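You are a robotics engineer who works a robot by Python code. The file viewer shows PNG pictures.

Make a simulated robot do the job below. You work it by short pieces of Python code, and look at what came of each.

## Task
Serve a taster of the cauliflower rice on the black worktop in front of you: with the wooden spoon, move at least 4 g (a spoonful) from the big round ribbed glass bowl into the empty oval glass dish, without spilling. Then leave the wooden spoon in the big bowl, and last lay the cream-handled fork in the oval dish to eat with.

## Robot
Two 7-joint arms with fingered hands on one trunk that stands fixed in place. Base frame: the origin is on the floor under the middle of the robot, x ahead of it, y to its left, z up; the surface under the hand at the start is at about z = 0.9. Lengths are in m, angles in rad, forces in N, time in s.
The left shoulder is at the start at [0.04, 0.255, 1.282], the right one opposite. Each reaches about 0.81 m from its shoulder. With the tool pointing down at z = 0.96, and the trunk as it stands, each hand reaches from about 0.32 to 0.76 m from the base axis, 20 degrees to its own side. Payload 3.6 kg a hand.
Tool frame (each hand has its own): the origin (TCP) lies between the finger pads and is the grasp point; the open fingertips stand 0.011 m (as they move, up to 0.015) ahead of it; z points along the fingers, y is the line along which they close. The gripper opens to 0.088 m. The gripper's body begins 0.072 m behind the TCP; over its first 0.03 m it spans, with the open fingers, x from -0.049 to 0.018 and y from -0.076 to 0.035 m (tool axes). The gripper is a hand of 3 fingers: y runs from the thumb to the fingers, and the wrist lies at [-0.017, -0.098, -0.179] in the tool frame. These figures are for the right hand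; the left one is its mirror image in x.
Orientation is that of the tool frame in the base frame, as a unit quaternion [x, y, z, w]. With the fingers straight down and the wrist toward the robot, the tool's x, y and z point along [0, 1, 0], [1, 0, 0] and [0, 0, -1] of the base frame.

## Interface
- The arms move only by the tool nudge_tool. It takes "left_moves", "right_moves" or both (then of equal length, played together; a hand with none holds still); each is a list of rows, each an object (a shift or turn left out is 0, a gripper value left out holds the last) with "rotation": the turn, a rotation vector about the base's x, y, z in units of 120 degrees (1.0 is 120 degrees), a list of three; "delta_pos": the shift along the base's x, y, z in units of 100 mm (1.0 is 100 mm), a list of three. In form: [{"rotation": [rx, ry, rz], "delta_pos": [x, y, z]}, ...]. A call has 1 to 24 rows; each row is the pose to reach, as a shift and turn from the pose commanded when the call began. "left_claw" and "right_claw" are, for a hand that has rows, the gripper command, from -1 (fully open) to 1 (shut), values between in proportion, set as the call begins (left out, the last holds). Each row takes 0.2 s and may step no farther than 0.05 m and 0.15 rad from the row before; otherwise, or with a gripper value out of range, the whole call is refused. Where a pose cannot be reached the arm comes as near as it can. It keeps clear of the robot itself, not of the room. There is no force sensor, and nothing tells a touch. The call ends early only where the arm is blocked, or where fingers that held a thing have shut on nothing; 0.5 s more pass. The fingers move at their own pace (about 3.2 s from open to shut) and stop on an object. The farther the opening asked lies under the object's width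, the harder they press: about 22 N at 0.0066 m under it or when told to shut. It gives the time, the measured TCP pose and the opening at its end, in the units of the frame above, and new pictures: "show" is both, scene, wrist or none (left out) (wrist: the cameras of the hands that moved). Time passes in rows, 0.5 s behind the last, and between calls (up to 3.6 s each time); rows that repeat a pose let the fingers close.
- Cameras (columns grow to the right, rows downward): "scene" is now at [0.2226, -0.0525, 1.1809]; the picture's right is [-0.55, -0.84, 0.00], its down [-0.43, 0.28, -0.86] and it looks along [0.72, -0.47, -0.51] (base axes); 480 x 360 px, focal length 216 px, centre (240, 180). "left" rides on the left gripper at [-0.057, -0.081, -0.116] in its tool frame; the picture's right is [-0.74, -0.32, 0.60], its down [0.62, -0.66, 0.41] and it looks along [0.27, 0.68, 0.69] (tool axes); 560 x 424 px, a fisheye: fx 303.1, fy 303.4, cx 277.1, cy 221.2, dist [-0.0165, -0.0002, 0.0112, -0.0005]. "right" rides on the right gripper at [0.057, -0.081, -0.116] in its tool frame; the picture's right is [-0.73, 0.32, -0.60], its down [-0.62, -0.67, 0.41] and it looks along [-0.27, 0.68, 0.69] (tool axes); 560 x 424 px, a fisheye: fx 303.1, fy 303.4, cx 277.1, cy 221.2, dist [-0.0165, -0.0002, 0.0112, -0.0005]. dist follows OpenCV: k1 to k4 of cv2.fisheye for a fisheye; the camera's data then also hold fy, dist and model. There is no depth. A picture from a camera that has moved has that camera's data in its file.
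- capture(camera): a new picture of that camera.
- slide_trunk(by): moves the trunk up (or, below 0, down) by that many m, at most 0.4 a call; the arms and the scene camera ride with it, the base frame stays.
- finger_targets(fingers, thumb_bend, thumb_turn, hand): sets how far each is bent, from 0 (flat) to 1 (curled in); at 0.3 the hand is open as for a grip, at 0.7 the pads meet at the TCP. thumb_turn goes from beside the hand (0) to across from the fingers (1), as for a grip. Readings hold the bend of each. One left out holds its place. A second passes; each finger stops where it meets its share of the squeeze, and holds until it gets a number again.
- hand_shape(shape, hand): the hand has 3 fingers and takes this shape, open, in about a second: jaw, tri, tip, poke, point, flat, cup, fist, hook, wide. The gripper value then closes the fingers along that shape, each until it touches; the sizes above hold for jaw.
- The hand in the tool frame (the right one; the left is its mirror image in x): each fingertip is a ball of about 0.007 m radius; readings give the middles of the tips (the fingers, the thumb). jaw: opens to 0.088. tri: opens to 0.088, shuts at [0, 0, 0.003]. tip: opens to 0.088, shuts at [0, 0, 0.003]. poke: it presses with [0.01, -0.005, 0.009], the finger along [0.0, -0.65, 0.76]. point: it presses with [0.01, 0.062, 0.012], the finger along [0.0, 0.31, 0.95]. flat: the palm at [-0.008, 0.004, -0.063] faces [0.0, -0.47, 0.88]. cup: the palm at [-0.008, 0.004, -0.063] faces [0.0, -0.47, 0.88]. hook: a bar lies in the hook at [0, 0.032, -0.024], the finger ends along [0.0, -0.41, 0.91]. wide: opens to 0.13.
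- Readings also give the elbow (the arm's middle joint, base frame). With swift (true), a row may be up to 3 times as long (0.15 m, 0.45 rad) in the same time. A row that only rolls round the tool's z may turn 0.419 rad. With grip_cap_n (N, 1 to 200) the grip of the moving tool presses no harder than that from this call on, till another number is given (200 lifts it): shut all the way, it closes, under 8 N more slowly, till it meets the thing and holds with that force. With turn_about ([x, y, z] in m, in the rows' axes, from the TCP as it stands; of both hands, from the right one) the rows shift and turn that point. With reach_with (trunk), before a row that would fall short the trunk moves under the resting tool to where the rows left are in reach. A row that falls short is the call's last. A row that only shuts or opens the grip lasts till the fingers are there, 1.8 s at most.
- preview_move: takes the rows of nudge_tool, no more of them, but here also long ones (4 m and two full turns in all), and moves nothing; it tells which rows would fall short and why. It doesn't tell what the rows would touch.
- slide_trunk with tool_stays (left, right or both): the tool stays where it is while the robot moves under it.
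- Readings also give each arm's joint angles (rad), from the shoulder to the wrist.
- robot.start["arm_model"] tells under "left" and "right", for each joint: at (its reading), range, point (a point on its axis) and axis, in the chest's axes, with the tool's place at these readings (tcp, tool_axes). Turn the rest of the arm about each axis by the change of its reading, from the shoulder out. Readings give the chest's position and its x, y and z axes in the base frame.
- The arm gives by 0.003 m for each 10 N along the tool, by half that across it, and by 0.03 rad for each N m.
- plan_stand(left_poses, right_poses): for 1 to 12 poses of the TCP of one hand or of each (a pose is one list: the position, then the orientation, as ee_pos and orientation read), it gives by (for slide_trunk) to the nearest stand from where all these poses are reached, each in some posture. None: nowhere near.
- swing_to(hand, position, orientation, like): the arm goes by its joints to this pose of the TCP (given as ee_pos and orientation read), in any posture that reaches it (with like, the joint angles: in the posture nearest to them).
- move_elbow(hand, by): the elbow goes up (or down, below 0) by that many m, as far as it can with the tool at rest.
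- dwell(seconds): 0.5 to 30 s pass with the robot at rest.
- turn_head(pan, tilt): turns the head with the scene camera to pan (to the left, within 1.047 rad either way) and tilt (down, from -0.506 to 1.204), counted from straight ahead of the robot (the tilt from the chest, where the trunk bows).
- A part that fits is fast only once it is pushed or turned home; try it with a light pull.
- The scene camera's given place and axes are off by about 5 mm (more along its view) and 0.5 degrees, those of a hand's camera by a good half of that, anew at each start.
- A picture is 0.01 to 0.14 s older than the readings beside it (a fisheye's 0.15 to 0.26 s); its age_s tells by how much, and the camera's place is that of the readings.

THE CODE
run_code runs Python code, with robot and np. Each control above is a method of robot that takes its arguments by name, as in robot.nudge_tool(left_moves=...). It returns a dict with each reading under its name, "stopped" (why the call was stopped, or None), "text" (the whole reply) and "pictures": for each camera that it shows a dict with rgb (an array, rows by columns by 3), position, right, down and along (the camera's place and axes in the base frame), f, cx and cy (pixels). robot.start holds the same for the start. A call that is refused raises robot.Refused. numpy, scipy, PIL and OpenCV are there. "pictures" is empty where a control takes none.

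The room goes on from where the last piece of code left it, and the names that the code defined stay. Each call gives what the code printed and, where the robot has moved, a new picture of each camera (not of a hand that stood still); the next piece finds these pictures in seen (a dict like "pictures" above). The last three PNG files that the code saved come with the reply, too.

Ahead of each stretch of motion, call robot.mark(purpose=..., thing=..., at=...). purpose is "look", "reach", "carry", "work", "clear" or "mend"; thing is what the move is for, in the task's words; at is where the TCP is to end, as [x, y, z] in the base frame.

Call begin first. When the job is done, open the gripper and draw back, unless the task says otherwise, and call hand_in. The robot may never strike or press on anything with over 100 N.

Request:
begin()

```text
The code runs in /workdir/runs/start0.
time: 0.0
left_ee_pos: [0.4774, 0.0005, 1.2243]
left_orientation: [0.706, 0.708, -0.001, -0.001]
left_width: 0.0878
left_shape: jaw
left_bend: [0.3, 0.3, 0.97]
left_fingertips: [[-0.0105, 0.0507, 0.003], [0.0098, 0.0512, 0.003], [0.0004, -0.0511, 0.0006]]
left_joint angles: [1.484, 0.112, -1.014, 1.756, 0.791, -2.016, 1.227]
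left_elbow: [0.3523, 0.2662, 1.253]
right_ee_pos: [0.3652, -0.4423, 1.2421]
right_orientation: [0.707, 0.708, -0.001, -0.001]
right_width: 0.0876
right_shape: jaw
right_bend: [0.3, 0.3, 0.97]
right_fingertips: [[0.0098, 0.0508, 0.0031], [-0.0102, 0.0504, 0.0031], [0.0001, -0.0509, 0.0003]]
right_joint angles: [-0.002, 1.408, 0.703, 2.168, 1.466, -1.637, 0.487]
right_elbow: [0.062, -0.563, 1.2505]
trunk travel left (down, up): [-0.425, 0.333]
chest position: [0.0235, -0.002, 1.2816]
chest axes: [[0.9986, 0.0003, -0.0535], [-0.0002, 1.0, 0.0014], [0.0535, -0.0013, 0.9986]]
head pan, tilt: [-0.578, 0.529]
at 0 s; pictures: scene, right, left
```

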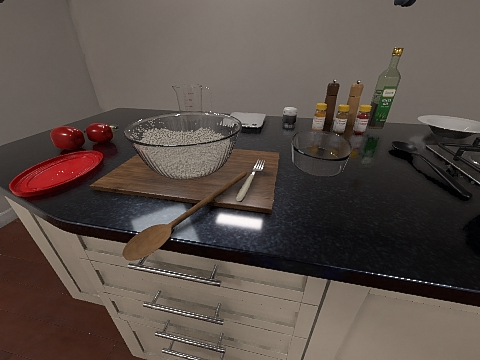

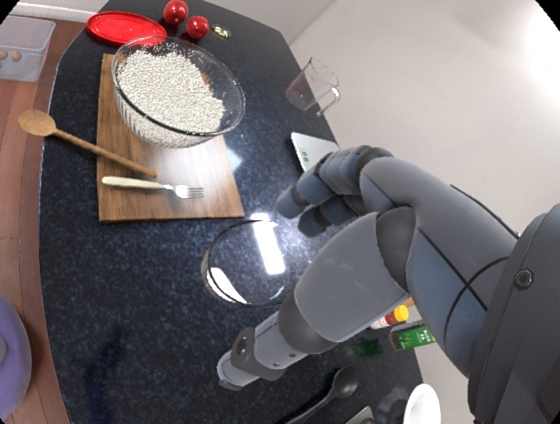

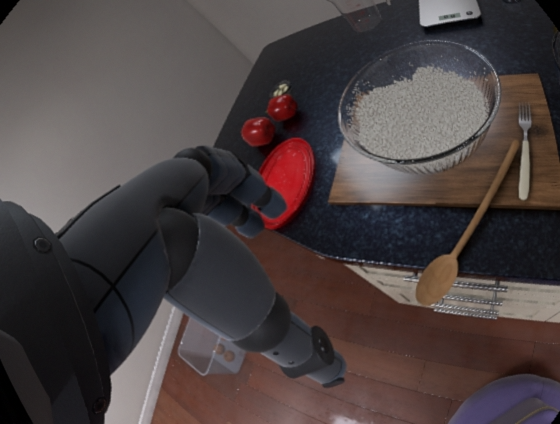

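```python
import cv2, json
from PIL import Image
S=robot.start
for k,v in S.items():
    if k not in('pictures','text'): print(k,v)
for c,p in S['pictures'].items():
    print(c,{k:v for k,v in p.items() if k!='rgb'})
def save(p,name,box=None,s=3):
    im=p['rgb'] if isinstance(p,dict) else p
    if box: im=im[box[1]:box[3],box[0]:box[2]]
    im=cv2.resize(np.ascontiguousarray(im),None,fx=s,fy=s,interpolation=cv2.INTER_CUBIC)
    Image.fromarray(im).save(name)
P0=S['pictures']
save(P0['scene'],'s.png');save(P0['right'],'r.png',(0,0,380,330),4);save(P0['left'],'l.png',(300,0,560,330),4)
```

```text
stopped None
time 0.0
left_ee_pos [0.4774, 0.0005, 1.2243]
left_orientation [0.706, 0.708, -0.001, -0.001]
left_width 0.0878
left_shape jaw
left_bend [0.3, 0.3, 0.97]
left_fingertips [[-0.0105, 0.0507, 0.003], [0.0098, 0.0512, 0.003], [0.0004, -0.0511, 0.0006]]
left_joint angles [1.484, 0.112, -1.014, 1.756, 0.791, -2.016, 1.227]
left_elbow [0.3523, 0.2662, 1.253]
right_ee_pos [0.3652, -0.4423, 1.2421]
right_orientation [0.707, 0.708, -0.001, -0.001]
right_width 0.0876
right_shape jaw
right_bend [0.3, 0.3, 0.97]
right_fingertips [[0.0098, 0.0508, 0.0031], [-0.0102, 0.0504, 0.0031], [0.0001, -0.0509, 0.0003]]
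right_joint angles [-0.002, 1.408, 0.703, 2.168, 1.466, -1.637, 0.487]
right_elbow [0.062, -0.563, 1.2505]
trunk travel left (down, up) [-0.425, 0.333]
chest position [0.0235, -0.002, 1.2816]
chest axes [[0.9986, 0.0003, -0.0535], [-0.0002, 1.0, 0.0014], [0.0535, -0.0013, 0.9986]]
head pan, tilt [-0.578, 0.529]
arm_model {'left': {'at': [1.48266, 0.11205, -1.01456, 1.7558, 0.79063, -2.01516, 1.22732], 'range': [[-1.15192, 2.96706], [-0.40143, 2.56563], [-2.56563, 2.56563], [0.03491, 2.51327], [-2.86234, 2.86234], [-2.00713, 2.00713], [-3.00197, 3.00197]], 'point': [[0.0168, 0.1883, 0.0005], [0.0168, 0.2563, 0.0004], [0.1094, 0.2668, -0.0076], [0.3297, 0.2666, -0.011], [0.3547, 0.187, 0.0378], [0.346, 0.0206, 0.1408], [0.3814, 0.0206, 0.0987]], 'axis': [[-0.0001, -1.0, 0.0014], [0.0855, 0.0013, 0.9963], [-0.9901, -0.1116, 0.0851], [-0.0138, -0.5259, -0.8505], [0.0448, 0.8494, -0.5259], [-0.7197, -0.3377, -0.6067], [-0.6448, 0.0012, 0.7643]], 'slides': [False, False, False, False, False, False, False], 'tcp': [0.4535, 0.0036, -0.0325], 'tool_axes': [[0.0, 1.0, -0.0015], [0.9985, 0.0001, 0.055], [0.055, -0.0015, -0.9985]]}, 'right': {'at': [-0.00105, 1.40883, 0.70284, 2.16718, 1.46677, -1.63747, 0.48747], 'range': [[-1.15192, 2.96706], [-0.40143, 2.56563], [-2.56563, 2.56563], [0.03491, 2.51327], [-2.86234, 2.86234], [-2.00713, 2.00713], [-3.00197, 3.00197]], 'point': [[0.0167, -0.1848, 0.001], [0.0167, -0.2529, 0.0011], [0.0167, -0.3453, -0.0139], [0.039, -0.5639, -0.0302], [0.1096, -0.5462, 0.0334], [0.2331, -0.4544, 0.1546], [0.2685, -0.4544, 0.1126]], 'axis': [[-0.0001, -1.0, 0.0014], [-1.0, 0.0001, -0.0015], [0.0002, -0.9871, -0.1599], [-0.6475, -0.122, 0.7523], [0.6305, 0.4688, 0.6187], [0.3586, -0.8828, 0.3035], [0.6448, -0.0008, -0.7643]], 'slides': [False, False, False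, False, False, False, False], 'tcp': [0.3406, -0.4378, -0.0187], 'tool_axes': [[-0.0007, 1.0, -0.0016], [0.9985, 0.0008, 0.055], [0.055, -0.0016, -0.9985]]}}
scene {'position': array([ 0.2226, -0.0525,  1.1809]), 'right': array([-5.461e-01, -8.377e-01,  2.000e-04]), 'down': array([-0.4251,  0.2769, -0.8618]), 'along': array([ 0.7219, -0.4707, -0.5073]), 'f': 216.4, 'cx': 240.0, 'cy': 180.0, 'age_s': 0.04}
right {'position': array([ 0.2845, -0.3848,  1.3587]), 'right': array([ 0.3209, -0.7355,  0.5968]), 'down': array([-0.6641, -0.6239, -0.4118]), 'along': array([ 0.6752, -0.2642, -0.6887]), 'f': 303.1, 'cx': 277.1, 'cy': 221.2, 'fy': 303.4, 'dist': array([-0.0165, -0.0002,  0.0112, -0.0005]), 'model': 'fisheye', 'age_s': 0.177}
left {'position': array([ 0.3973, -0.056 ,  1.3418]), 'right': array([-0.3197, -0.7345, -0.5986]), 'down': array([-0.6665,  0.6233, -0.409 ]), 'along': array([ 0.6735,  0.2682, -0.6887]), 'f': 303.1, 'cx': 277.1, 'cy': 221.2, 'fy': 303.4, 'dist': array([-0.0165, -0.0002,  0.0112, -0.0005]), 'model': 'fisheye', 'age_s': 0.22}
at 0 s; pictures: s.png, r.png, l.png
```

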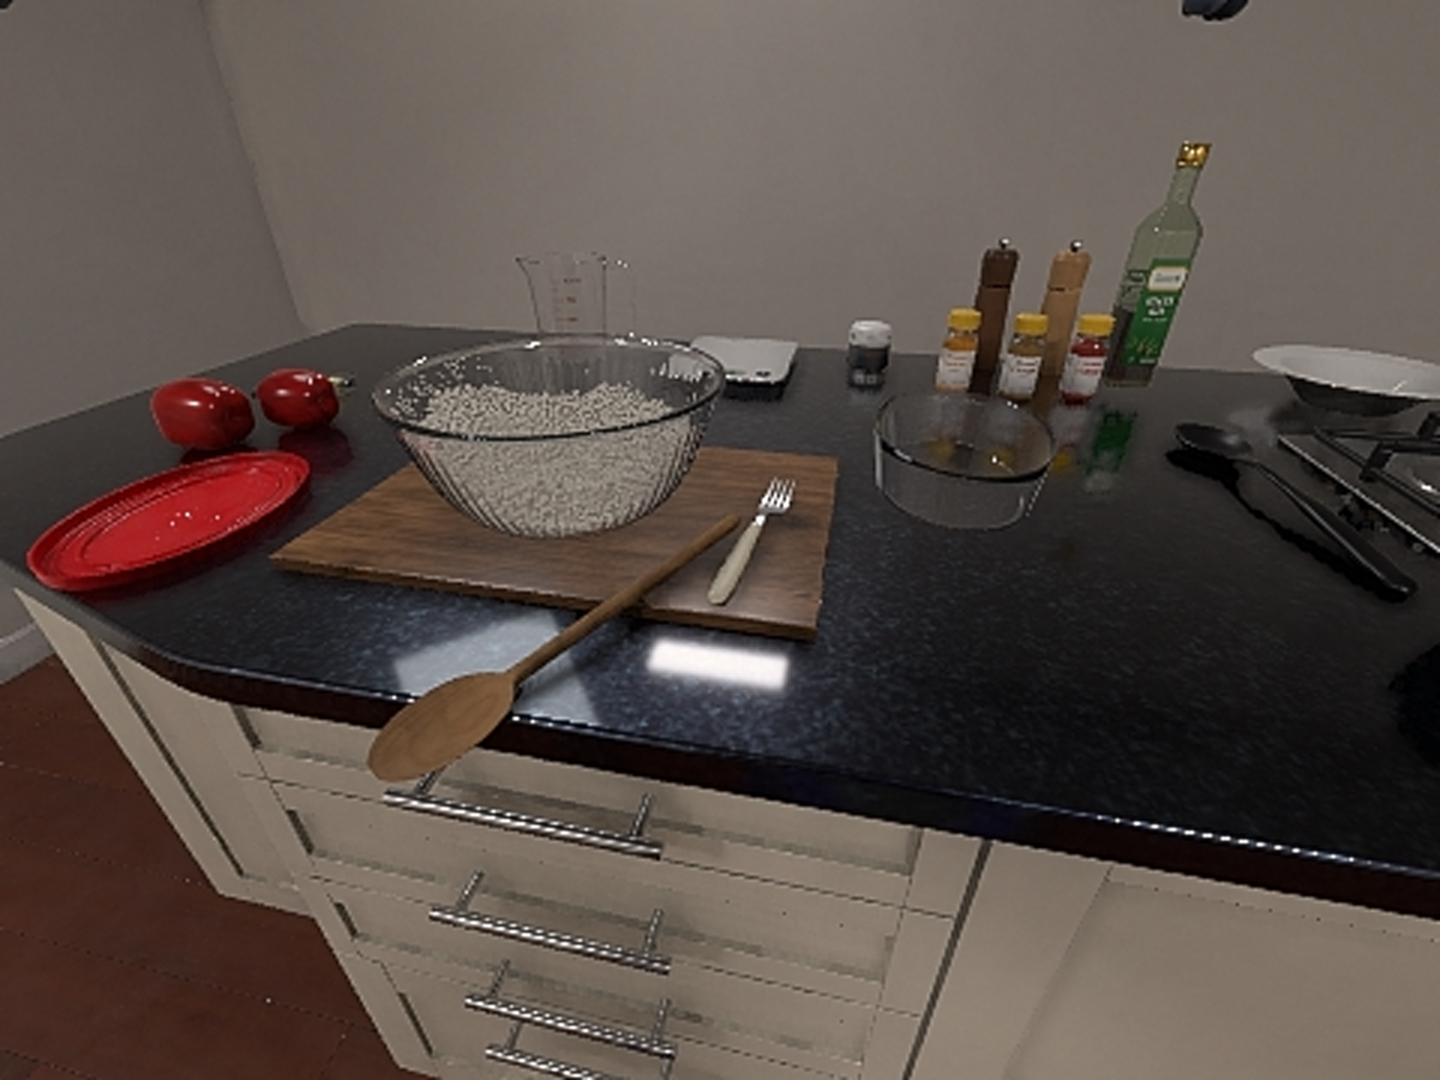

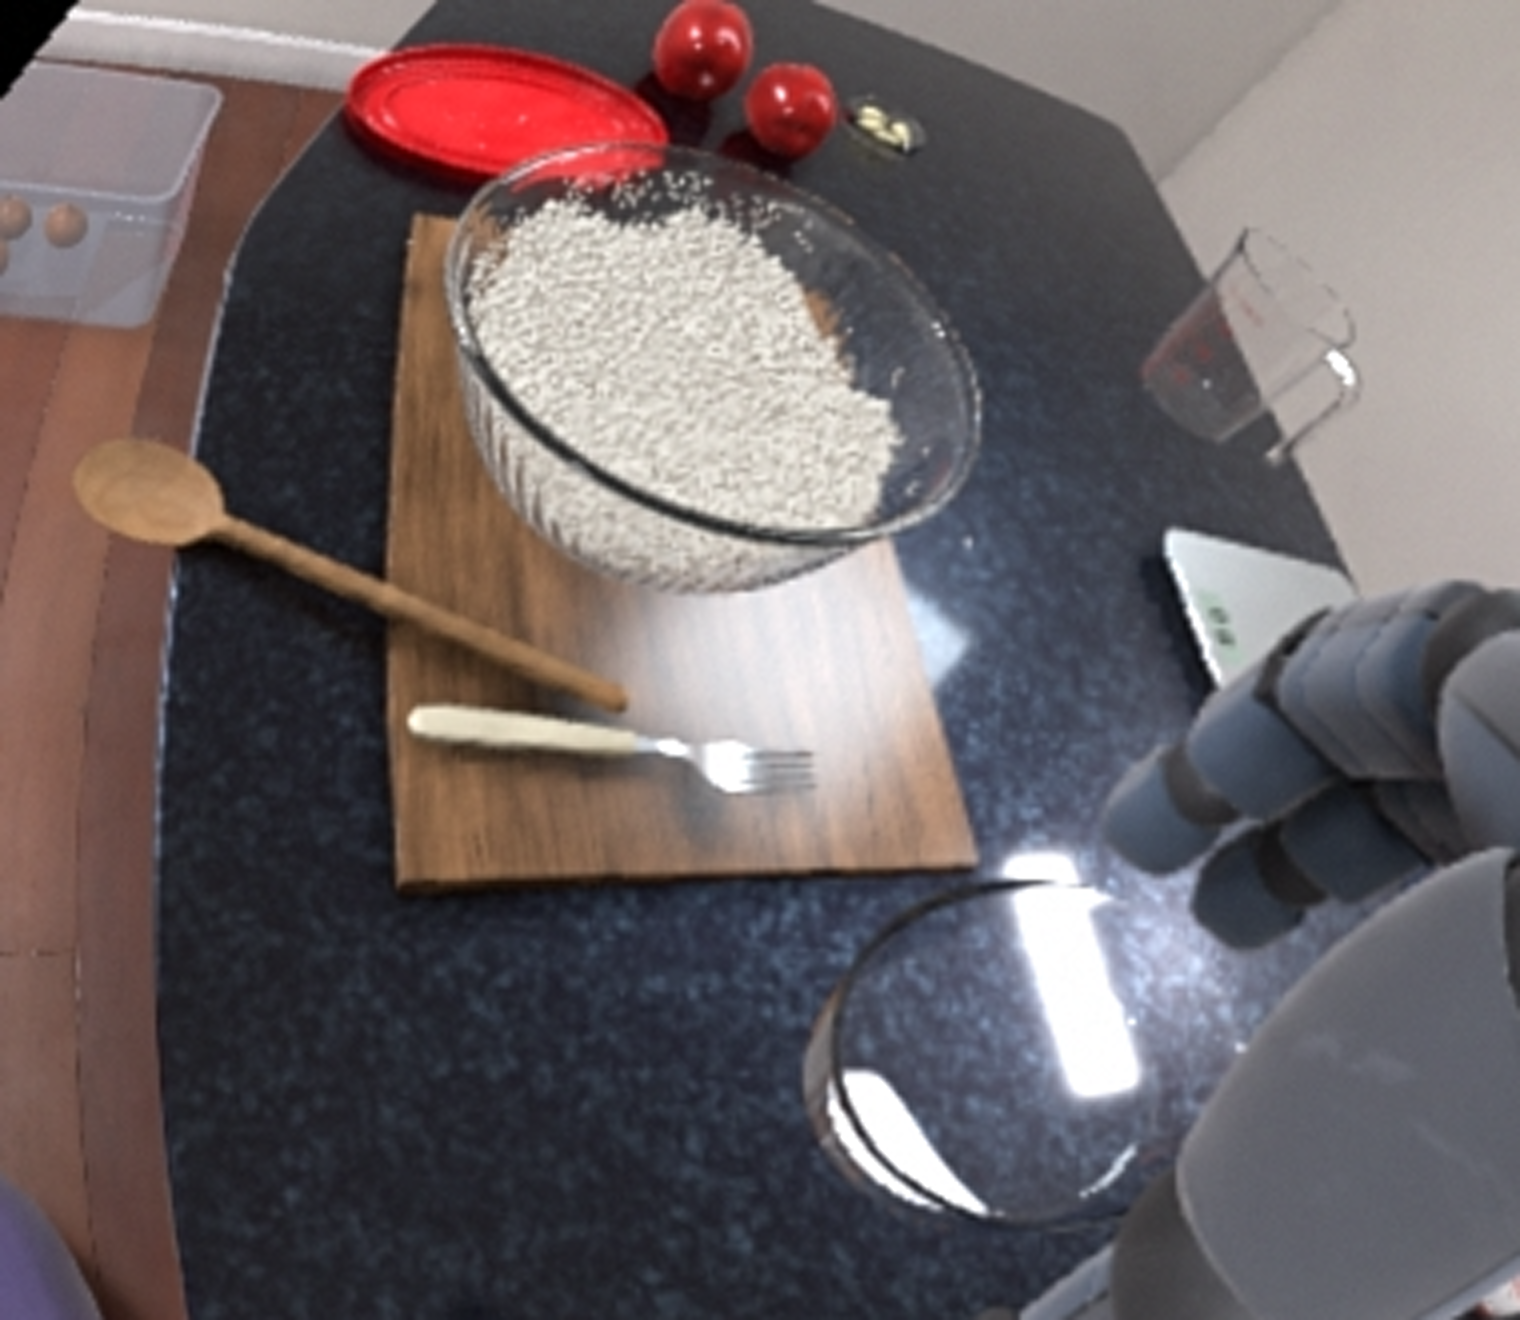

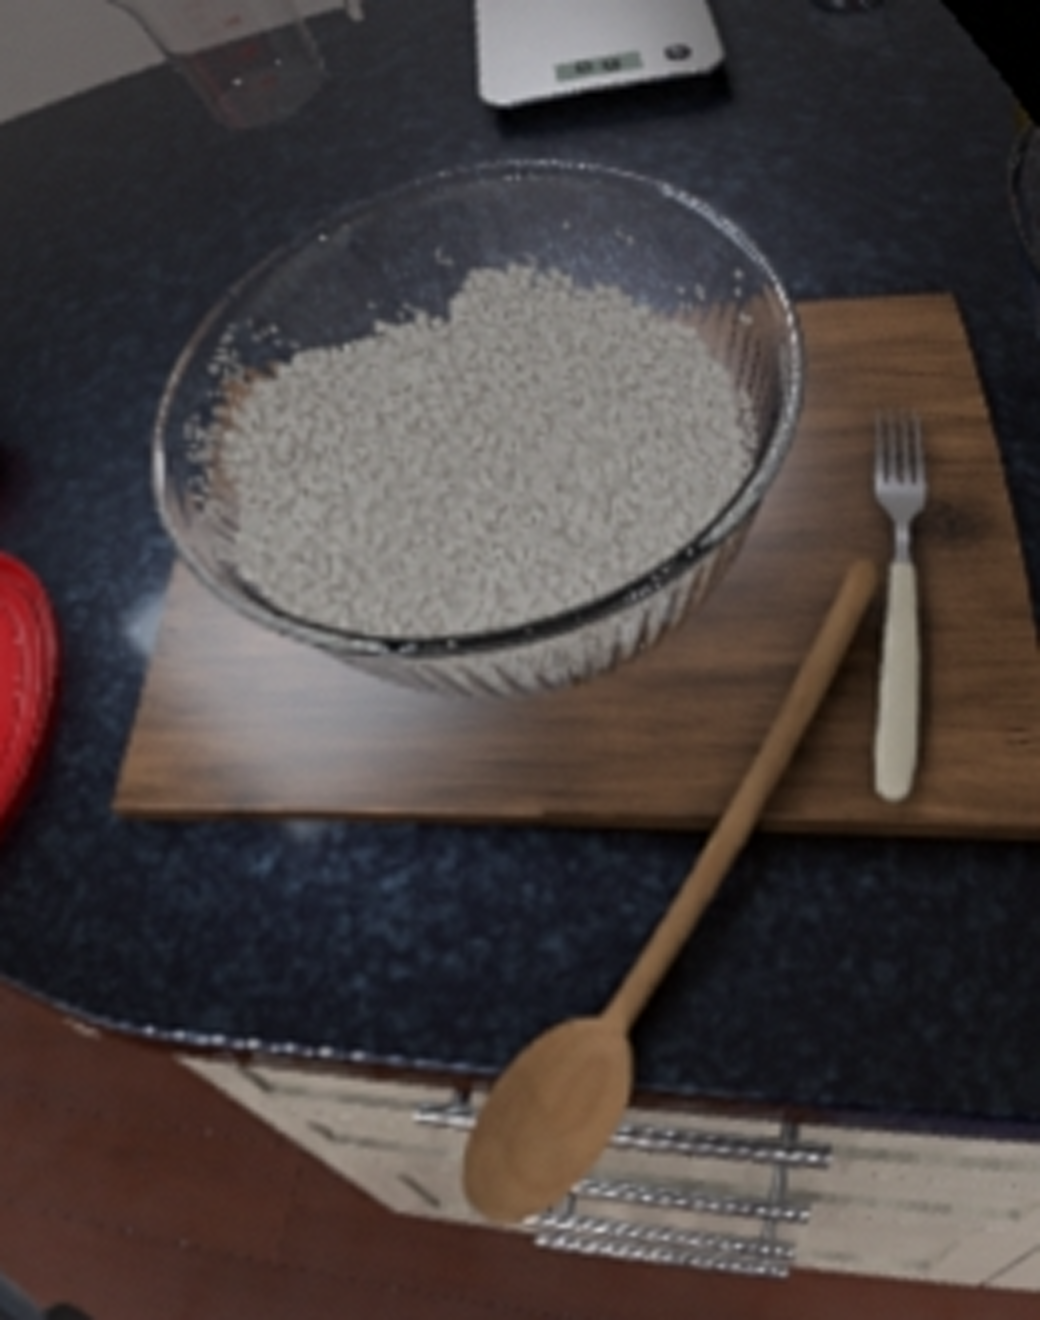

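```python
from scipy.spatial.transform import Rotation as Rot
from scipy.optimize import least_squares
np.set_printoptions(precision=4,suppress=True,linewidth=150)
def ray(p,u,v):
    if p.get('model')=='fisheye':
        x=(u-p['cx'])/p['f'];y=(v-p['cy'])/p['fy']
        td=np.hypot(x,y);t=td;k=p['dist']
        for i in range(20):
            t=td/(1+k[0]*t**2+k[1]*t**4+k[2]*t**6+k[3]*t**8)
        d=np.array([np.sin(t)*x/td,np.sin(t)*y/td,np.cos(t)])
    else:
        d=np.array([(u-p['cx'])/p['f'],(v-p['cy'])/p['f'],1.])
    d=d[0]*np.array(p['right'])+d[1]*np.array(p['down'])+d[2]*np.array(p['along'])
    return np.array(p['position']),d/np.linalg.norm(d)
def proj(p,X):
    X=np.atleast_2d(X)-p['position']
    x=X@p['right'];y=X@p['down'];z=X@p['along']
    if p.get('model')=='fisheye':
        r=np.hypot(x,y);t=np.arctan2(r,z);k=p['dist']
        td=t*(1+k[0]*t**2+k[1]*t**4+k[2]*t**6+k[3]*t**8)
        return np.c_[p['cx']+p['f']*td*x/r,p['cy']+p['fy']*td*y/r]
    return np.c_[p['cx']+p['f']*x/z,p['cy']+p['f']*y/z]
def tri(obs):
    A=np.zeros((3,3));b=np.zeros(3)
    for p,u,v in obs:
        o,d=ray(p,u,v);M=np.eye(3)-np.outer(d,d);A+=M;b+=M@o
    X=np.linalg.solve(A,b)
    return X,[np.round(proj(p,X)[0]-[u,v],1) for p,u,v in obs]
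def onz(p,u,v,z):
    o,d=ray(p,u,v);return o+d*(z-o[2])/d[2]
def Z(p,u,v,box=(0,0),s=3): return (p,box[0]+(u+.5)/s-.5,box[1]+(v+.5)/s-.5)
s_=lambda u,v:Z(P0['scene'],u,v)
r_=lambda u,v:Z(P0['right'],u,v,(0,0),4)
l_=lambda u,v:Z(P0['left'],u,v,(300,0),4)
pts={'board FL':[s_(272,557),r_(414,214),l_(113,808)],
'board FR':[s_(816,630),r_(397,881)],
'board BR':[s_(837,459),r_(977,861),l_(952,294)],
'spoon end':[s_(738,519),r_(626,701),l_(866,562)],
'spoon neck':[s_(512,678),r_(220,524),l_(615,1025)],
'spoon tip':[s_(378,775),r_(75,470),l_(485,1216)],
'fork end':[s_(715,601),r_(410,721),l_(892,799)],
'fork neck':[s_(757,525),r_(637,742),l_(903,563)],
'fork tip':[s_(784,479),r_(815,769),l_(897,410)],
}
for k,o in pts.items(): print(k,*tri(o))
def avg(cam,n=8):
    L=[robot.capture(camera=cam)['pictures'][cam] for i in range(n)]
    p=dict(L[-1]);p['rgb']=np.mean([l['rgb'] for l in L],0).round().astype(np.uint8);return p
c=robot.capture(camera='scene');print(c['text'])
```

```text
board FL [0.767  0.0033 0.9164] [array([ 1. , -0.2]), array([-0.1,  0. ]), array([-0.8,  0.5])]
board FR [ 0.4733 -0.29    0.9135] [array([-0.4, -0.3]), array([-0.2,  0.6])]
board BR [ 0.6694 -0.4847  0.918 ] [array([0.1, 0.1]), array([-0.6,  0.3]), array([-0.3, -0.8])]
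spoon end [ 0.5975 -0.3114  0.9331] [array([-0.6,  0. ]), array([-0.3,  0.5]), array([ 0.4, -0.6])]
spoon neck [ 0.5394 -0.1086  0.9109] [array([ 0.1, -0.1]), array([-0.4,  0.3]), array([-0.3, -0.4])]
spoon tip [ 0.5127 -0.0289  0.9036] [array([0.6, 0. ]), array([ 0.6, -0.5]), array([-0.,  1.])]
fork end [ 0.5283 -0.2464  0.919 ] [array([-0.2,  0.5]), array([-0.6,  0. ]), array([ 0.3, -1.3])]
fork neck [ 0.5896 -0.3261  0.9265] [array([-0.1,  0.1]), array([-0.5,  0.2]), array([-0. , -0.8])]
fork tip [ 0.6414 -0.3938  0.928 ] [array([-0.1,  0.7]), array([-0.7, -0.3]), array([ 0.2, -1.6])]
taken
at 0 s; pictures: none, as the robot has not moved
```

```python
A0={c:avg(c,10) for c in('scene','right','left')}
print(robot.capture(camera='scene').keys())
def gam(p,g=0.6): return (255*(p['rgb']/255.)**g).astype(np.uint8)
save(gam(A0['scene']),'s.png',(110,95,370,275),6)
save(gam(A0['right'],.8),'r.png',(180,190,340,330),8)
save(gam(A0['left']),'l.png',(320,20,560,320),5)
```

```text
dict_keys(['stopped', 'text', 'taken', 'pictures'])
at 0 s; pictures: s.png, r.png, l.png
```

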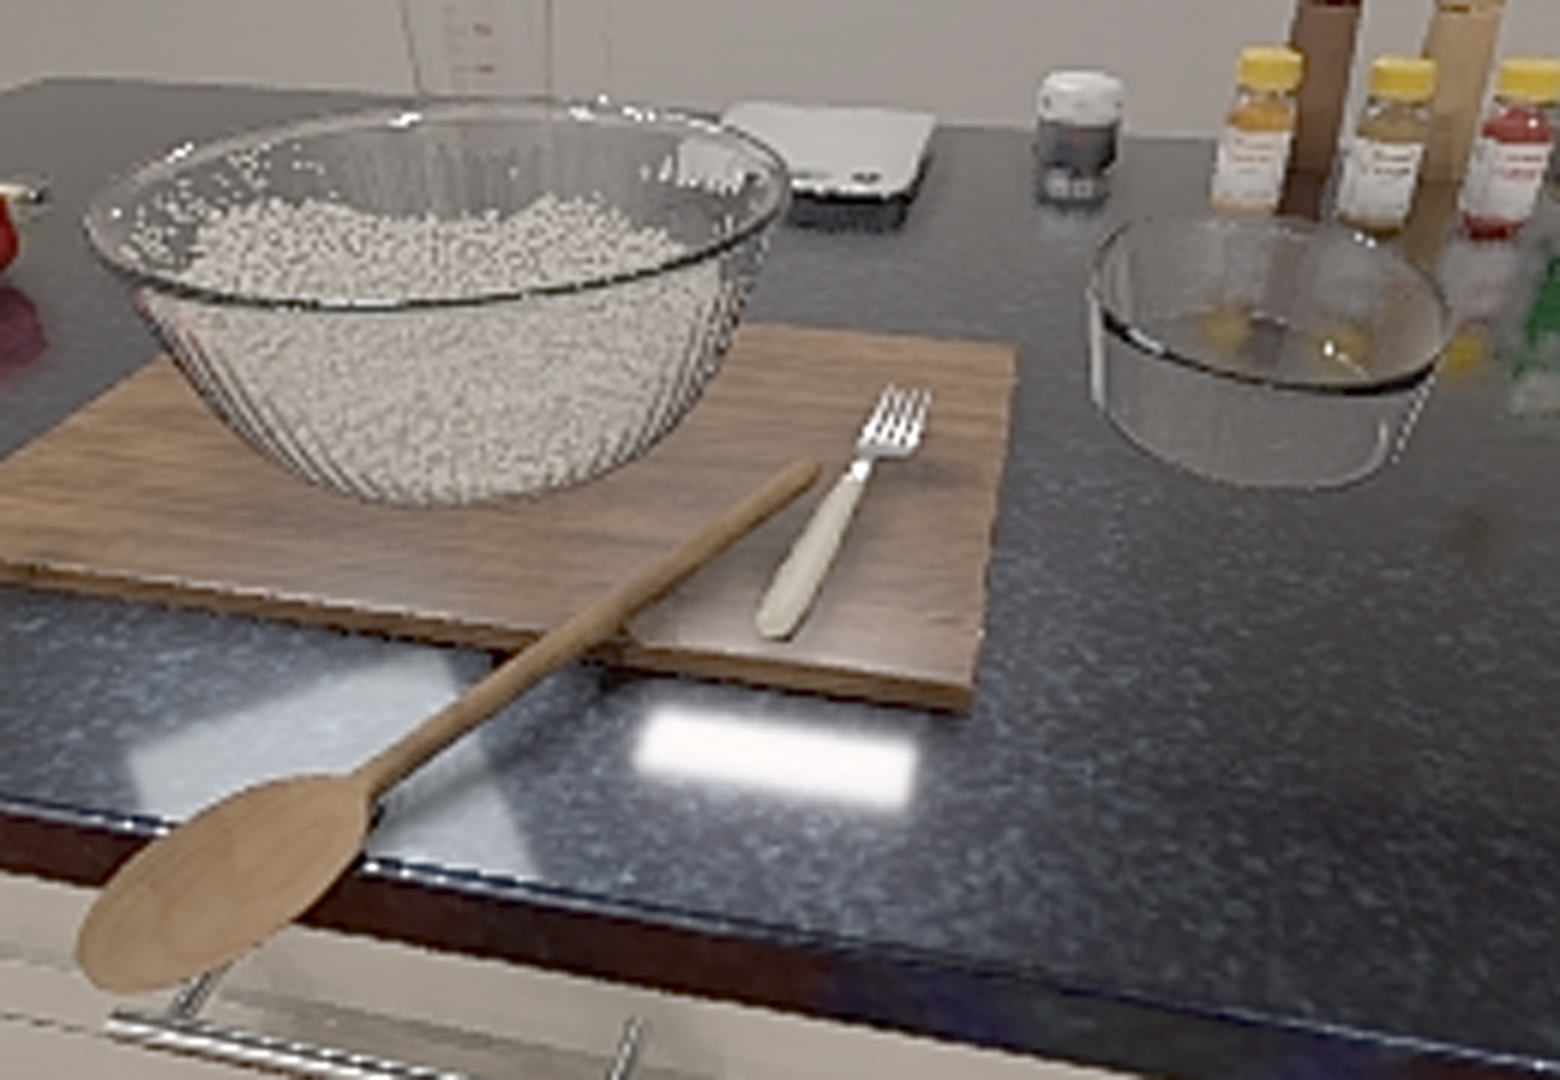

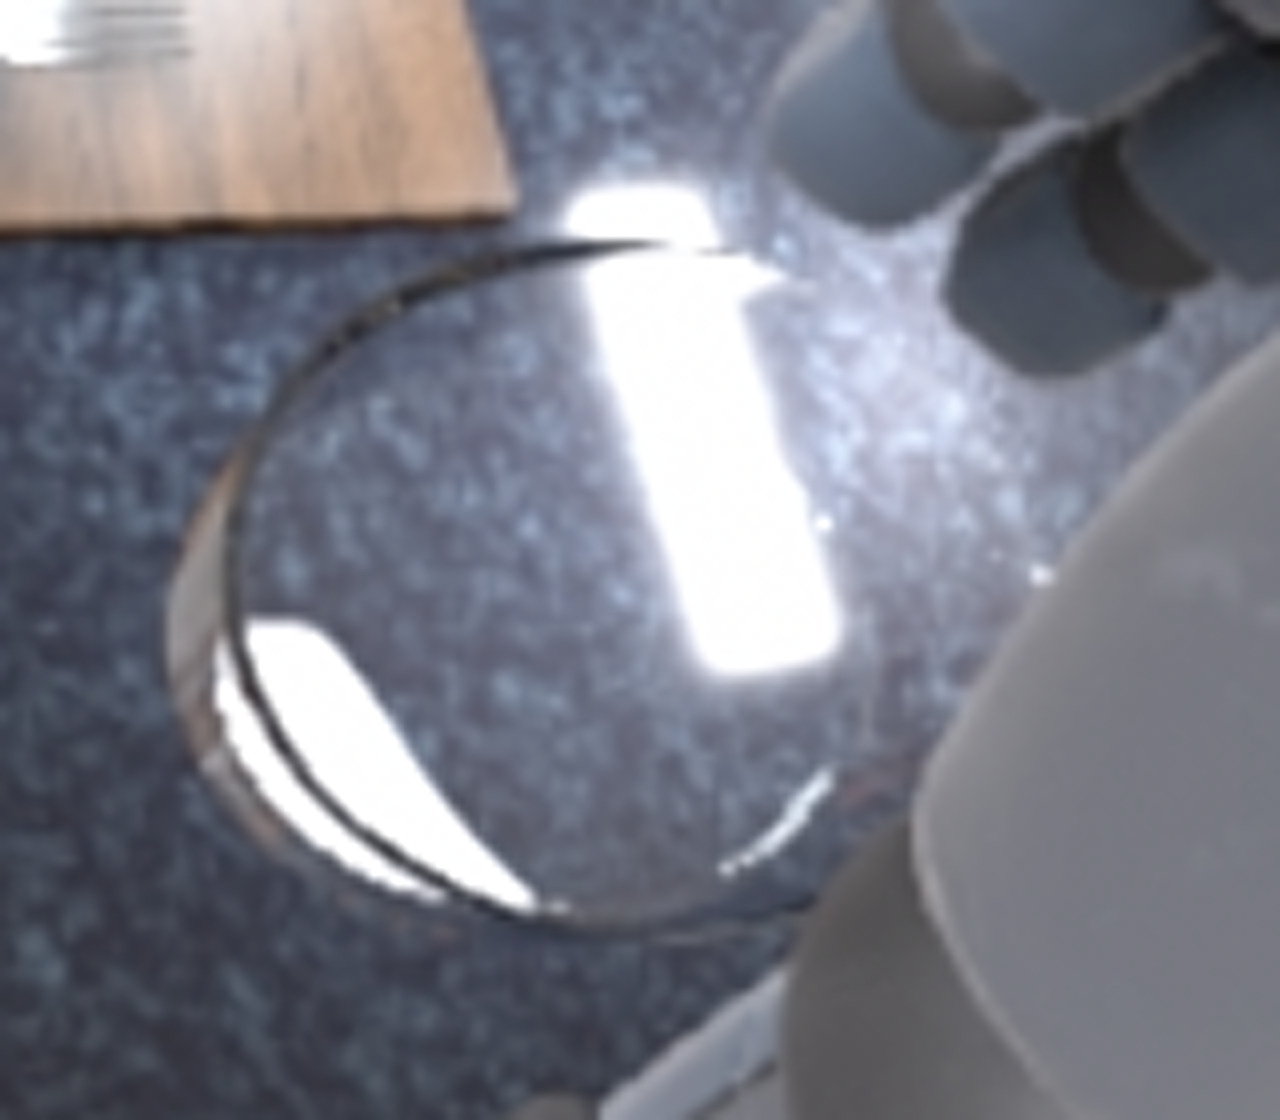

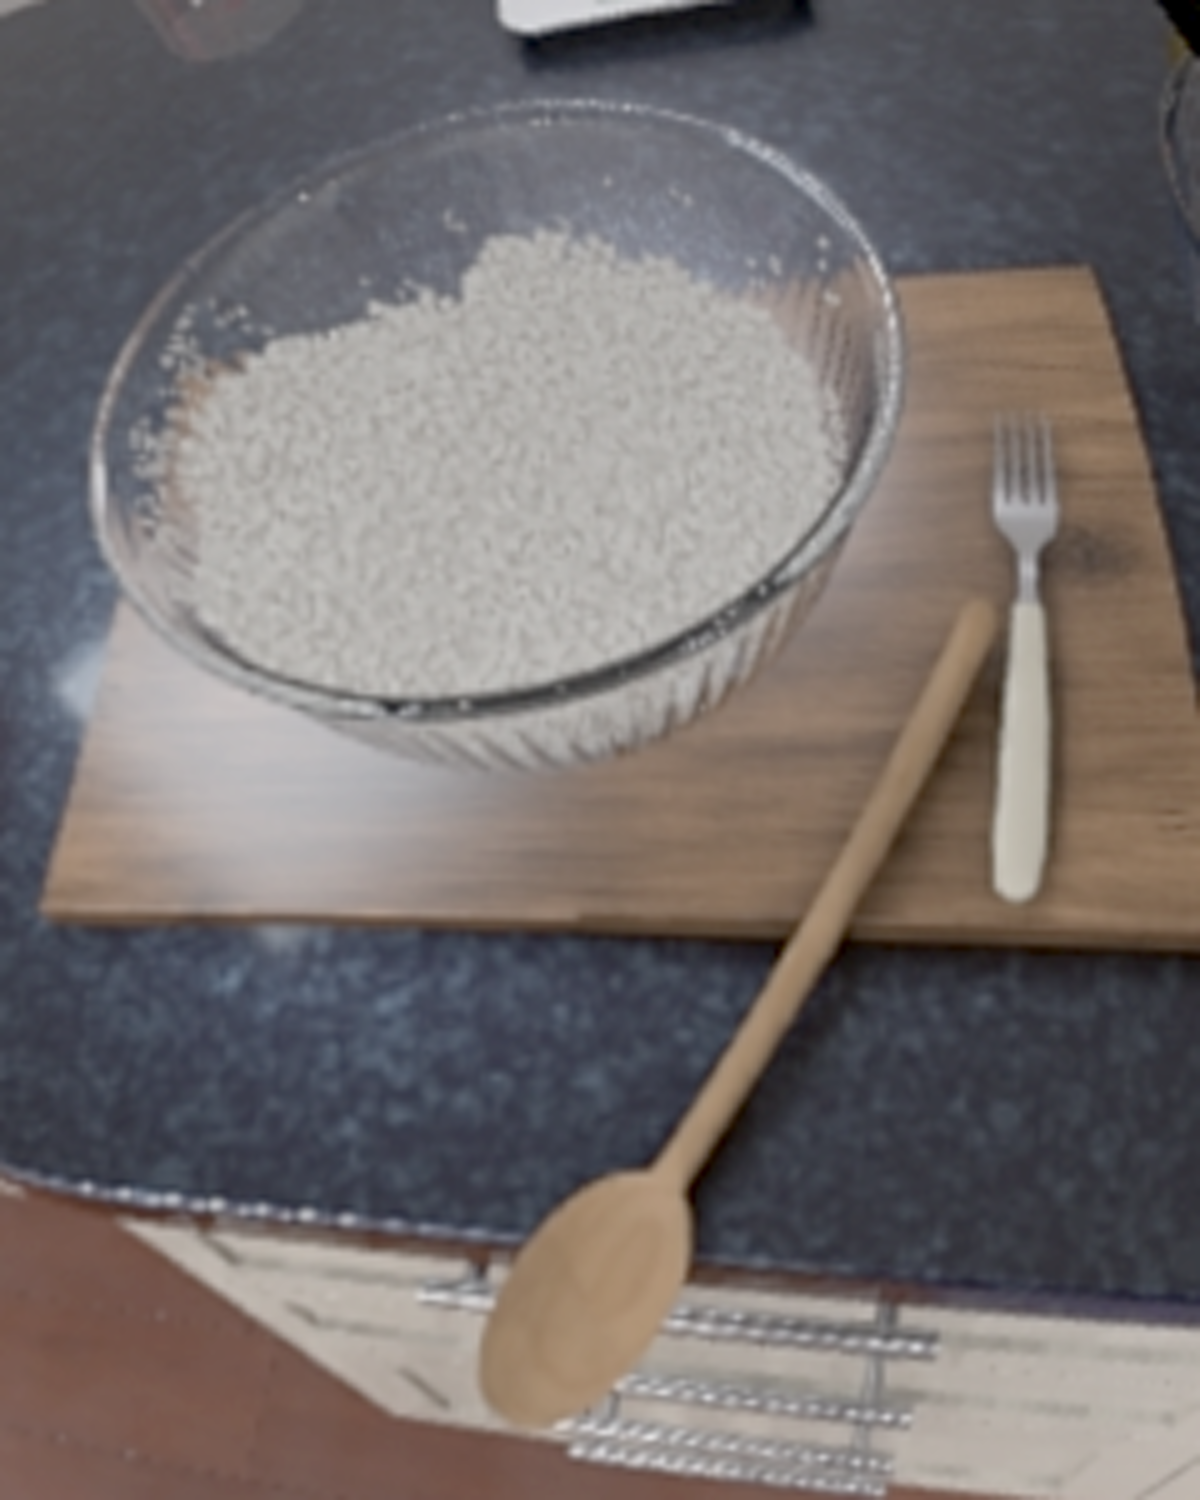

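```python
s6=lambda u,v:Z(A0['scene'],u,v,(110,95),6)
r8=lambda u,v:Z(A0['right'],u,v,(180,190),8)
l5=lambda u,v:Z(A0['left'],u,v,(320,20),5)
rim=[s6(*a) for a in[(88,225),(180,152),(400,110),(600,105),(750,140),(788,185),(700,256),(500,299),(330,308),(170,290)]]+\
[l5(*a) for a in[(97,480),(160,315),(305,195),(560,105),(740,137),(870,260),(895,370),(830,535),(700,635),(560,690),(400,710),(230,670),(130,590)]]+\
[r_(*a) for a in[(452,280),(500,180),(620,145),(800,195),(940,325),(977,420),(900,525),(800,540),(650,500),(520,410)]]
def f(x): return [np.linalg.norm(onz(*o,x[2])[:2]-x[:2])-x[3] for o in rim]
r=least_squares(f,[.7,-.2,1.0,.13]);print('bowl',r.x,np.round(r.fun,4));BOWL=r.x
drim=[s6(*a) for a in[(1093,275),(1115,232),(1110,320),(1160,350),(1250,380),(1340,391),(1410,378),(1448,335),(1420,275),(1365,240),(1290,218)]]+\
[r8(*a) for a in[(640,245),(500,260),(400,300),(300,380),(240,490),(232,600),(270,730),(350,825),(450,890),(600,925),(760,912),(780,265)]]
def f(x):
    o=[]
    for q in drim:
        d=onz(*q,x[2])[:2]-x[:2];c,s=np.cos(x[5]),np.sin(x[5])
        a=d@[c,s];b=d@[-s,c];o.append((np.hypot(a/x[3],b/x[4])-1)*.07)
    return o
r=least_squares(f,[.55,-.55,.96,.09,.065,-.8]);print('dish',r.x,np.round(r.fun,4));DISH=r.x
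for a in[(1105,420),(1170,470),(1270,488),(1350,482),(1390,450)]: print(onz(*s6(*a),.905))
for a in[(168,620),(210,770),(330,880),(830,770),(730,870)]: print(onz(*r8(*a),.905))
# stereo rice
def ortho(p,xs,ys,z):
    X,Y=np.meshgrid(xs,ys,indexing='ij');Zz=np.broadcast_to(z,X.shape)
    uv=proj(p,np.c_[X.ravel(),Y.ravel(),Zz.ravel()]).astype(np.float32)
    return cv2.remap(p['rgb'],uv[:,0].reshape(X.shape),uv[:,1].reshape(X.shape),cv2.INTER_CUBIC)
xs=np.arange(.9,.4,-.0007);ys=np.arange(.05,-.7,-.0007)
Image.fromarray(np.vstack([ortho(A0[c],xs,ys,.92) for c in('left','right')])).save('o.png')
print(tri([s6(565,200),l5(545,232),r_(890,405)]))
print(tri([s6(490,220),l5(460,300),r_(850,385)]))
xs=BOWL[0]+np.arange(.12,-.12,-.001);ys=BOWL[1]+np.arange(.12,-.12,-.001)
zs=np.arange(.94,1.03,.001);C=[]
for z in zs:
    I=[]
    for c in('left','right','scene'):
        g=ortho(A0[c],xs,ys,z).astype(np.float32).mean(2);g=cv2.GaussianBlur(g,(0,0),1)-cv2.GaussianBlur(g,(0,0),4)
        g/=np.sqrt(cv2.GaussianBlur(g*g,(0,0),6))+1e-3;I.append(g)
    C.append(cv2.GaussianBlur(I[0]*I[1],(0,0),9))
C=np.array(C);H=zs[C.argmax(0)]
print(ys[20:-10:20]);
for i in range(20,230,20): print(round(xs[i],3),np.round(H[i,20:-10:20],3),np.round(C.max(0)[i,20:-10:20],1))
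```

```text
bowl [ 0.723  -0.2242  1.0315  0.1315] [ 0.0025  0.0055  0.0008  0.0058  0.001   0.0001  0.0017  0.0015  0.0032  0.0047  0.0003 -0.0029 -0.0094 -0.0013 -0.0018 -0.0035 -0.0023 -0.0002
 -0.0011 -0.0009  0.     -0.0001  0.0008 -0.0039 -0.0031 -0.0006 -0.0006 -0.0016  0.0039  0.0032  0.0027 -0.0006 -0.0036]
dish [ 0.5823 -0.5519  0.9661  0.1158  0.077  -0.7668] [-0.0009  0.0002  0.0022 -0.0003 -0.0011  0.0012  0.0019  0.0008  0.001   0.0014 -0.0009 -0.0003  0.0001  0.     -0.0002 -0.0006 -0.001  -0.0002
  0.0001  0.0003 -0.0011 -0.003  -0.0001]
[ 0.6041 -0.4847  0.905 ]
[ 0.5525 -0.4728  0.905 ]
[ 0.5176 -0.4967  0.905 ]
[ 0.502  -0.5303  0.905 ]
[ 0.511  -0.5714  0.905 ]
[ 0.5283 -0.4697  0.905 ]
[ 0.5053 -0.494   0.905 ]
[ 0.5007 -0.5286  0.905 ]
[ 0.6035 -0.6305  0.905 ]
[ 0.5626 -0.6154  0.905 ]
(array([ 0.7904, -0.3024,  0.9966]), [array([ 1.1, -0.8]), array([-2.8, -0.7]), array([-1.9,  1.8])])
(array([ 0.8115, -0.2719,  0.9802]), [array([1.4, 1.3]), array([-1.6, -2.5]), array([-1.6, -0.8])])
[-0.1242 -0.1442 -0.1642 -0.1842 -0.2042 -0.2242 -0.2442 -0.2642 -0.2842 -0.3042 -0.3242]
0.823 [0.953 1.003 1.003 0.99  0.962 1.022 0.979 0.976 0.99  1.016 1.023] [0.2 0.3 0.4 0.2 0.3 0.2 0.4 0.3 0.2 0.2 0.5]
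0.803 [1.009 1.001 1.03  1.015 0.986 0.945 0.978 0.957 0.988 0.986 1.023] [0.3 0.2 0.3 0.3 0.2 0.2 0.2 0.2 0.3 0.4 0.3]
0.783 [0.973 0.951 0.984 1.013 0.987 0.988 0.988 1.005 0.958 0.958 0.943] [0.2 0.3 0.4 0.2 0.2 0.3 0.4 0.2 0.2 0.3 0.3]
0.763 [0.973 0.973 0.985 1.022 0.964 1.029 0.999 1.03  0.96  0.946 0.98 ] [0.2 0.2 0.3 0.2 0.2 0.2 0.2 0.3 0.2 0.1 0.2]
0.743 [0.987 1.001 1.03  1.018 1.007 1.003 0.986 0.946 0.97  0.999 1.019] [0.2 0.3 0.2 0.2 0.2 0.2 0.2 0.3 0.3 0.3 0.2]
0.723 [0.959 0.987 0.967 1.012 1.01  0.982 1.017 1.017 1.029 0.99  1.019] [0.3 0.3 0.2 0.2 0.2 0.2 0.3 0.1 0.2 0.2 0.2]
0.703 [1.001 1.023 0.965 0.987 0.956 1.028 0.982 0.97  0.942 0.952 0.996] [0.2 0.2 0.2 0.2 0.2 0.2 0.2 0.2 0.2 0.2 0.2]
0.683 [0.999 0.956 1.019 0.953 1.022 1.003 0.977 0.986 1.015 0.971 1.022] [0.3 0.2 0.2 0.1 0.2 0.2 0.1 0.2 0.1 0.2 0.2]
0.663 [1.015 1.017 1.028 0.964 1.021 1.003 1.03  1.03  1.004 0.986 1.017] [0.4 0.1 0.2 0.3 0.1 0.4 0.2 0.2 0.2 0.2 0.2]
0.643 [1.014 1.003 1.001 0.985 1.006 1.03  1.016 0.956 0.966 1.015 1.018] [0.3 0.4 0.4 0.4 0.1 0.2 0.2 0.2 0.2 0.3 0.3]
0.623 [0.973 0.944 1.007 1.006 1.025 1.025 0.989 1.019 1.018 1.018 1.016] [0.3 0.2 0.5 0.5 0.2 0.2 0.1 0.3 0.6 0.5 0.1]
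at 0 s; pictures: o.png
```

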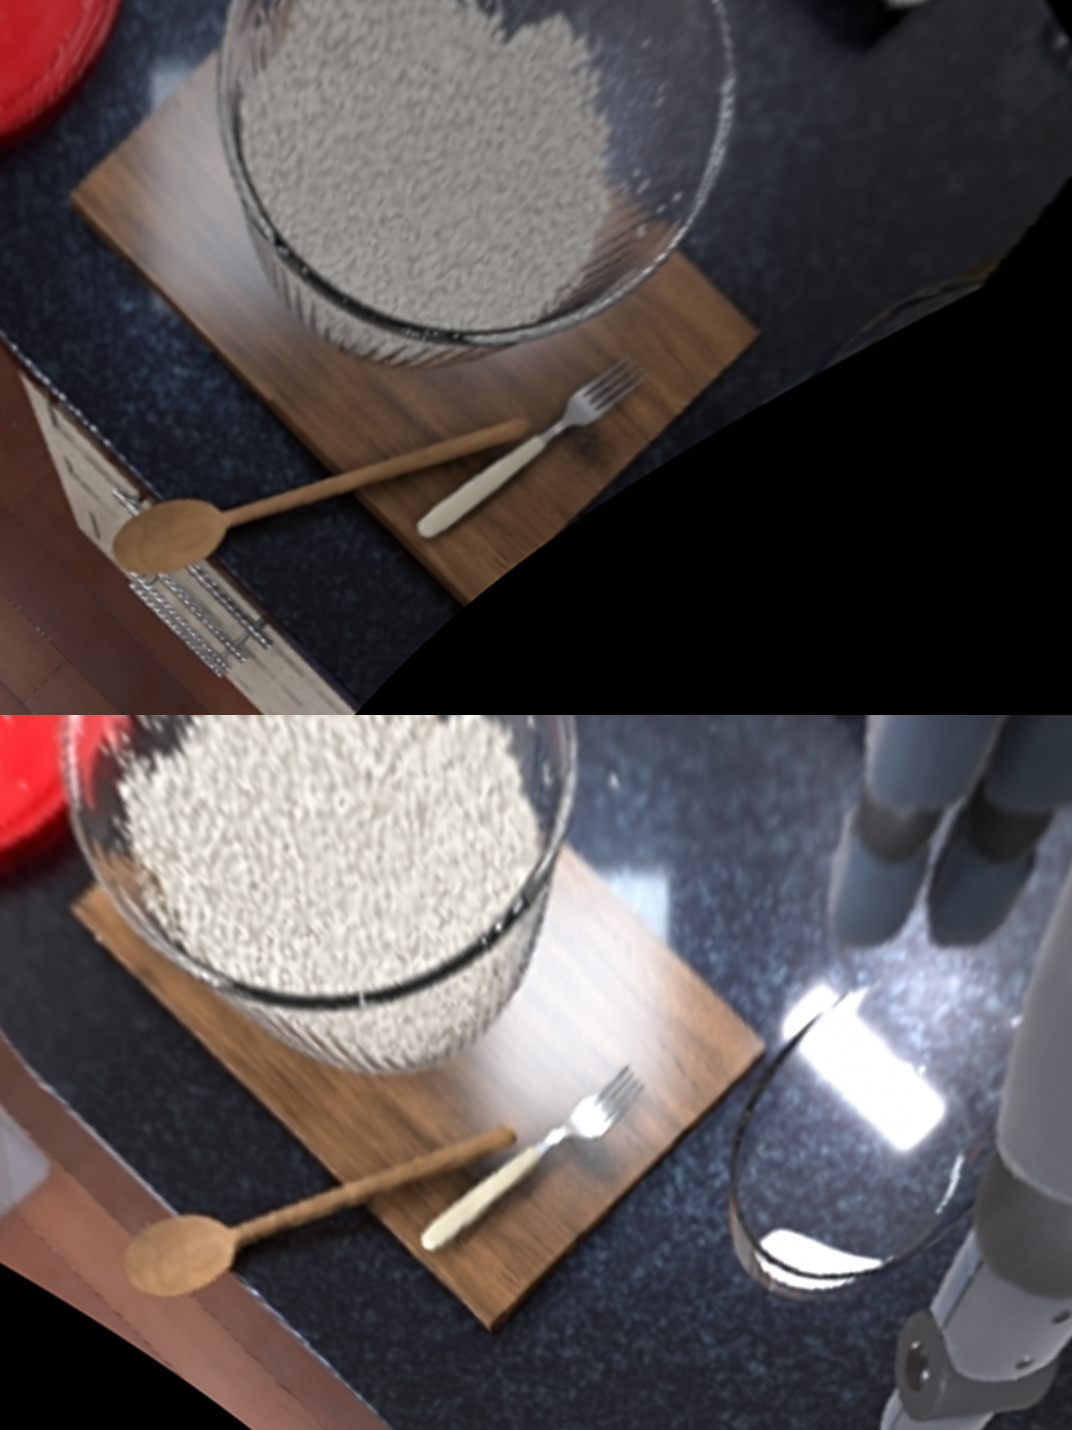

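```python
def enh(p,box,s):
    im=p['rgb'][box[1]:box[3],box[0]:box[2]].astype(np.float32)
    im=cv2.resize(im,None,fx=s,fy=s,interpolation=cv2.INTER_CUBIC)
    c=im[im.shape[0]//2,im.shape[1]//2]
    return np.clip((im/c-1)*3*140+c*140/c.mean(),0,255).astype(np.uint8)
Image.fromarray(np.hstack([enh(A0['scene'],(117,212,177,272),9),enh(A0['left'],(408,250,468,310),9),enh(A0['right'],(7,93,67,153),9)])).save('e.png')
save(A0['right'],'r.png',None,2.5)
AM=S['arm_model']['right']
def fk(q,chest=None,full=False):
    chest=chest or S
    T=np.eye(4);Ps=[]
    for i in range(7):
        a=np.array(AM['axis'][i]);a/=np.linalg.norm(a);p=np.array(AM['point'][i])
        Ps.append(T[:3,:3]@p+T[:3,3])
        R=Rot.from_rotvec(a*(q[i]-AM['at'][i])).as_matrix();M=np.eye(4);M[:3,:3]=R;M[:3,3]=p-R@p;T=T@M
    Rc=np.array(chest['chest axes']).T;pc=np.array(chest['chest position'])
    p=Rc@(T[:3,:3]@AM['tcp']+T[:3,3])+pc;R=Rc@T[:3,:3]@np.array(AM['tool_axes']).T
    if full: return p,R,np.array(Ps)@Rc.T+pc
    return p,R
q0=np.array(S['right_joint angles']);print(fk(q0,full=True))
RG=np.array(AM['range'])
def ik(p,R,q,chest=None,w=.01):
    def f(x):
        a,b=fk(x,chest);return np.r_[(a-p)*5,Rot.from_matrix(b@R.T).as_rotvec(),w*(x-q)]
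    r=least_squares(f,np.clip(q,RG[:,0]+.06,RG[:,1]-.06),bounds=(RG[:,0]+.05,RG[:,1]-.05))
    return r.x,np.linalg.norm(r.fun[:3])/5,np.linalg.norm(r.fun[3:6])
def Rtool(head,pitch,lean):
    # heading of tool x (deg), pitch (x down +), lean (+: fingers point away along y, wrist lower)
    return (Rot.from_euler('z',head,degrees=True)*Rot.from_euler('y',pitch,degrees=True)*Rot.from_euler('x',180-lean,degrees=True)).as_matrix()
print(Rtool(90,0,20))
q=q0
for n,p,a in[('grasp',(.558,-.18,.92),(106.7,6,15)),('lift',(.55,-.24,1.08),(95,6,15)),('in',(.645,-.34,1.08),(60,40,15)),('scoop',(.68,-.29,1.03),(60,22,15)),('up',(.67,-.32,1.07),(60,5,15)),('dish',(.52,-.65,1.02),(55,10,15)),('pour',(.52,-.65,1.02),(55,30,-20)),('pour',(.52,-.65,1.02),(55,30,-60))]:
    q,e1,e2=ik(np.array(p),Rtool(*a),q);print(n,q,round(e1,4),round(e2,3),fk(q,full=True)[2][3])
```

```text
(array([ 0.3627, -0.4396,  1.2437]), array([[-0.0016,  1.    ,  0.0016],
       [ 1.    ,  0.0017, -0.0006],
       [-0.0004,  0.0016, -1.    ]]), array([[ 0.0403, -0.1868,  1.2814],
       [ 0.0403, -0.2549,  1.2815],
       [ 0.0395, -0.3473,  1.2663],
       [ 0.0609, -0.5658,  1.2483],
       [ 0.1348, -0.5482,  1.308 ],
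       [ 0.2646, -0.4564,  1.4225],
       [ 0.2978, -0.4564,  1.3787]]))
[[ 0.      0.9397  0.342 ]
 [ 1.     -0.     -0.    ]
 [ 0.      0.342  -0.9397]]
grasp [ 0.4001  0.3271 -0.4469  1.7027  0.1931 -0.9918  0.1861] 0.0 0.0 [ 0.1675 -0.3431  1.009 ]
lift [ 0.5937  0.3897 -0.3045  2.0022  0.2362 -1.5203  0.2877] 0.0 0.0 [ 0.2149 -0.3653  1.0458]
in [ 1.0376  0.2507 -0.6583  1.1719 -0.3662 -1.6512  0.4234] 0.0 0.0 [ 0.3089 -0.3149  1.1315]
scoop [ 1.0166  0.1438 -0.5766  1.0156 -0.3262 -1.4371  0.6832] 0.0 0.0 [ 0.31   -0.2838  1.1246]
up [ 0.9201  0.2679 -0.391   1.3215 -0.1582 -1.4381  0.6837] 0.0 0.0 [ 0.2898 -0.3267  1.1059]
dish [ 0.4097  0.8013  0.1436  1.4185  0.2539 -1.1133  0.3318] 0.0 0.0 [ 0.1425 -0.4819  1.0911]
pour [ 1.1835  0.6165 -0.2242  0.5177 -0.0953 -1.4609  0.1031] 0.0001 0.001 [ 0.2863 -0.4299  1.1976]
pour [ 1.3766  0.5845 -0.1912  0.1944 -0.1574 -1.6617  0.1186] 0.0653 0.332 [ 0.3027 -0.4223  1.2453]
at 0 s; pictures: e.png, r.png
```

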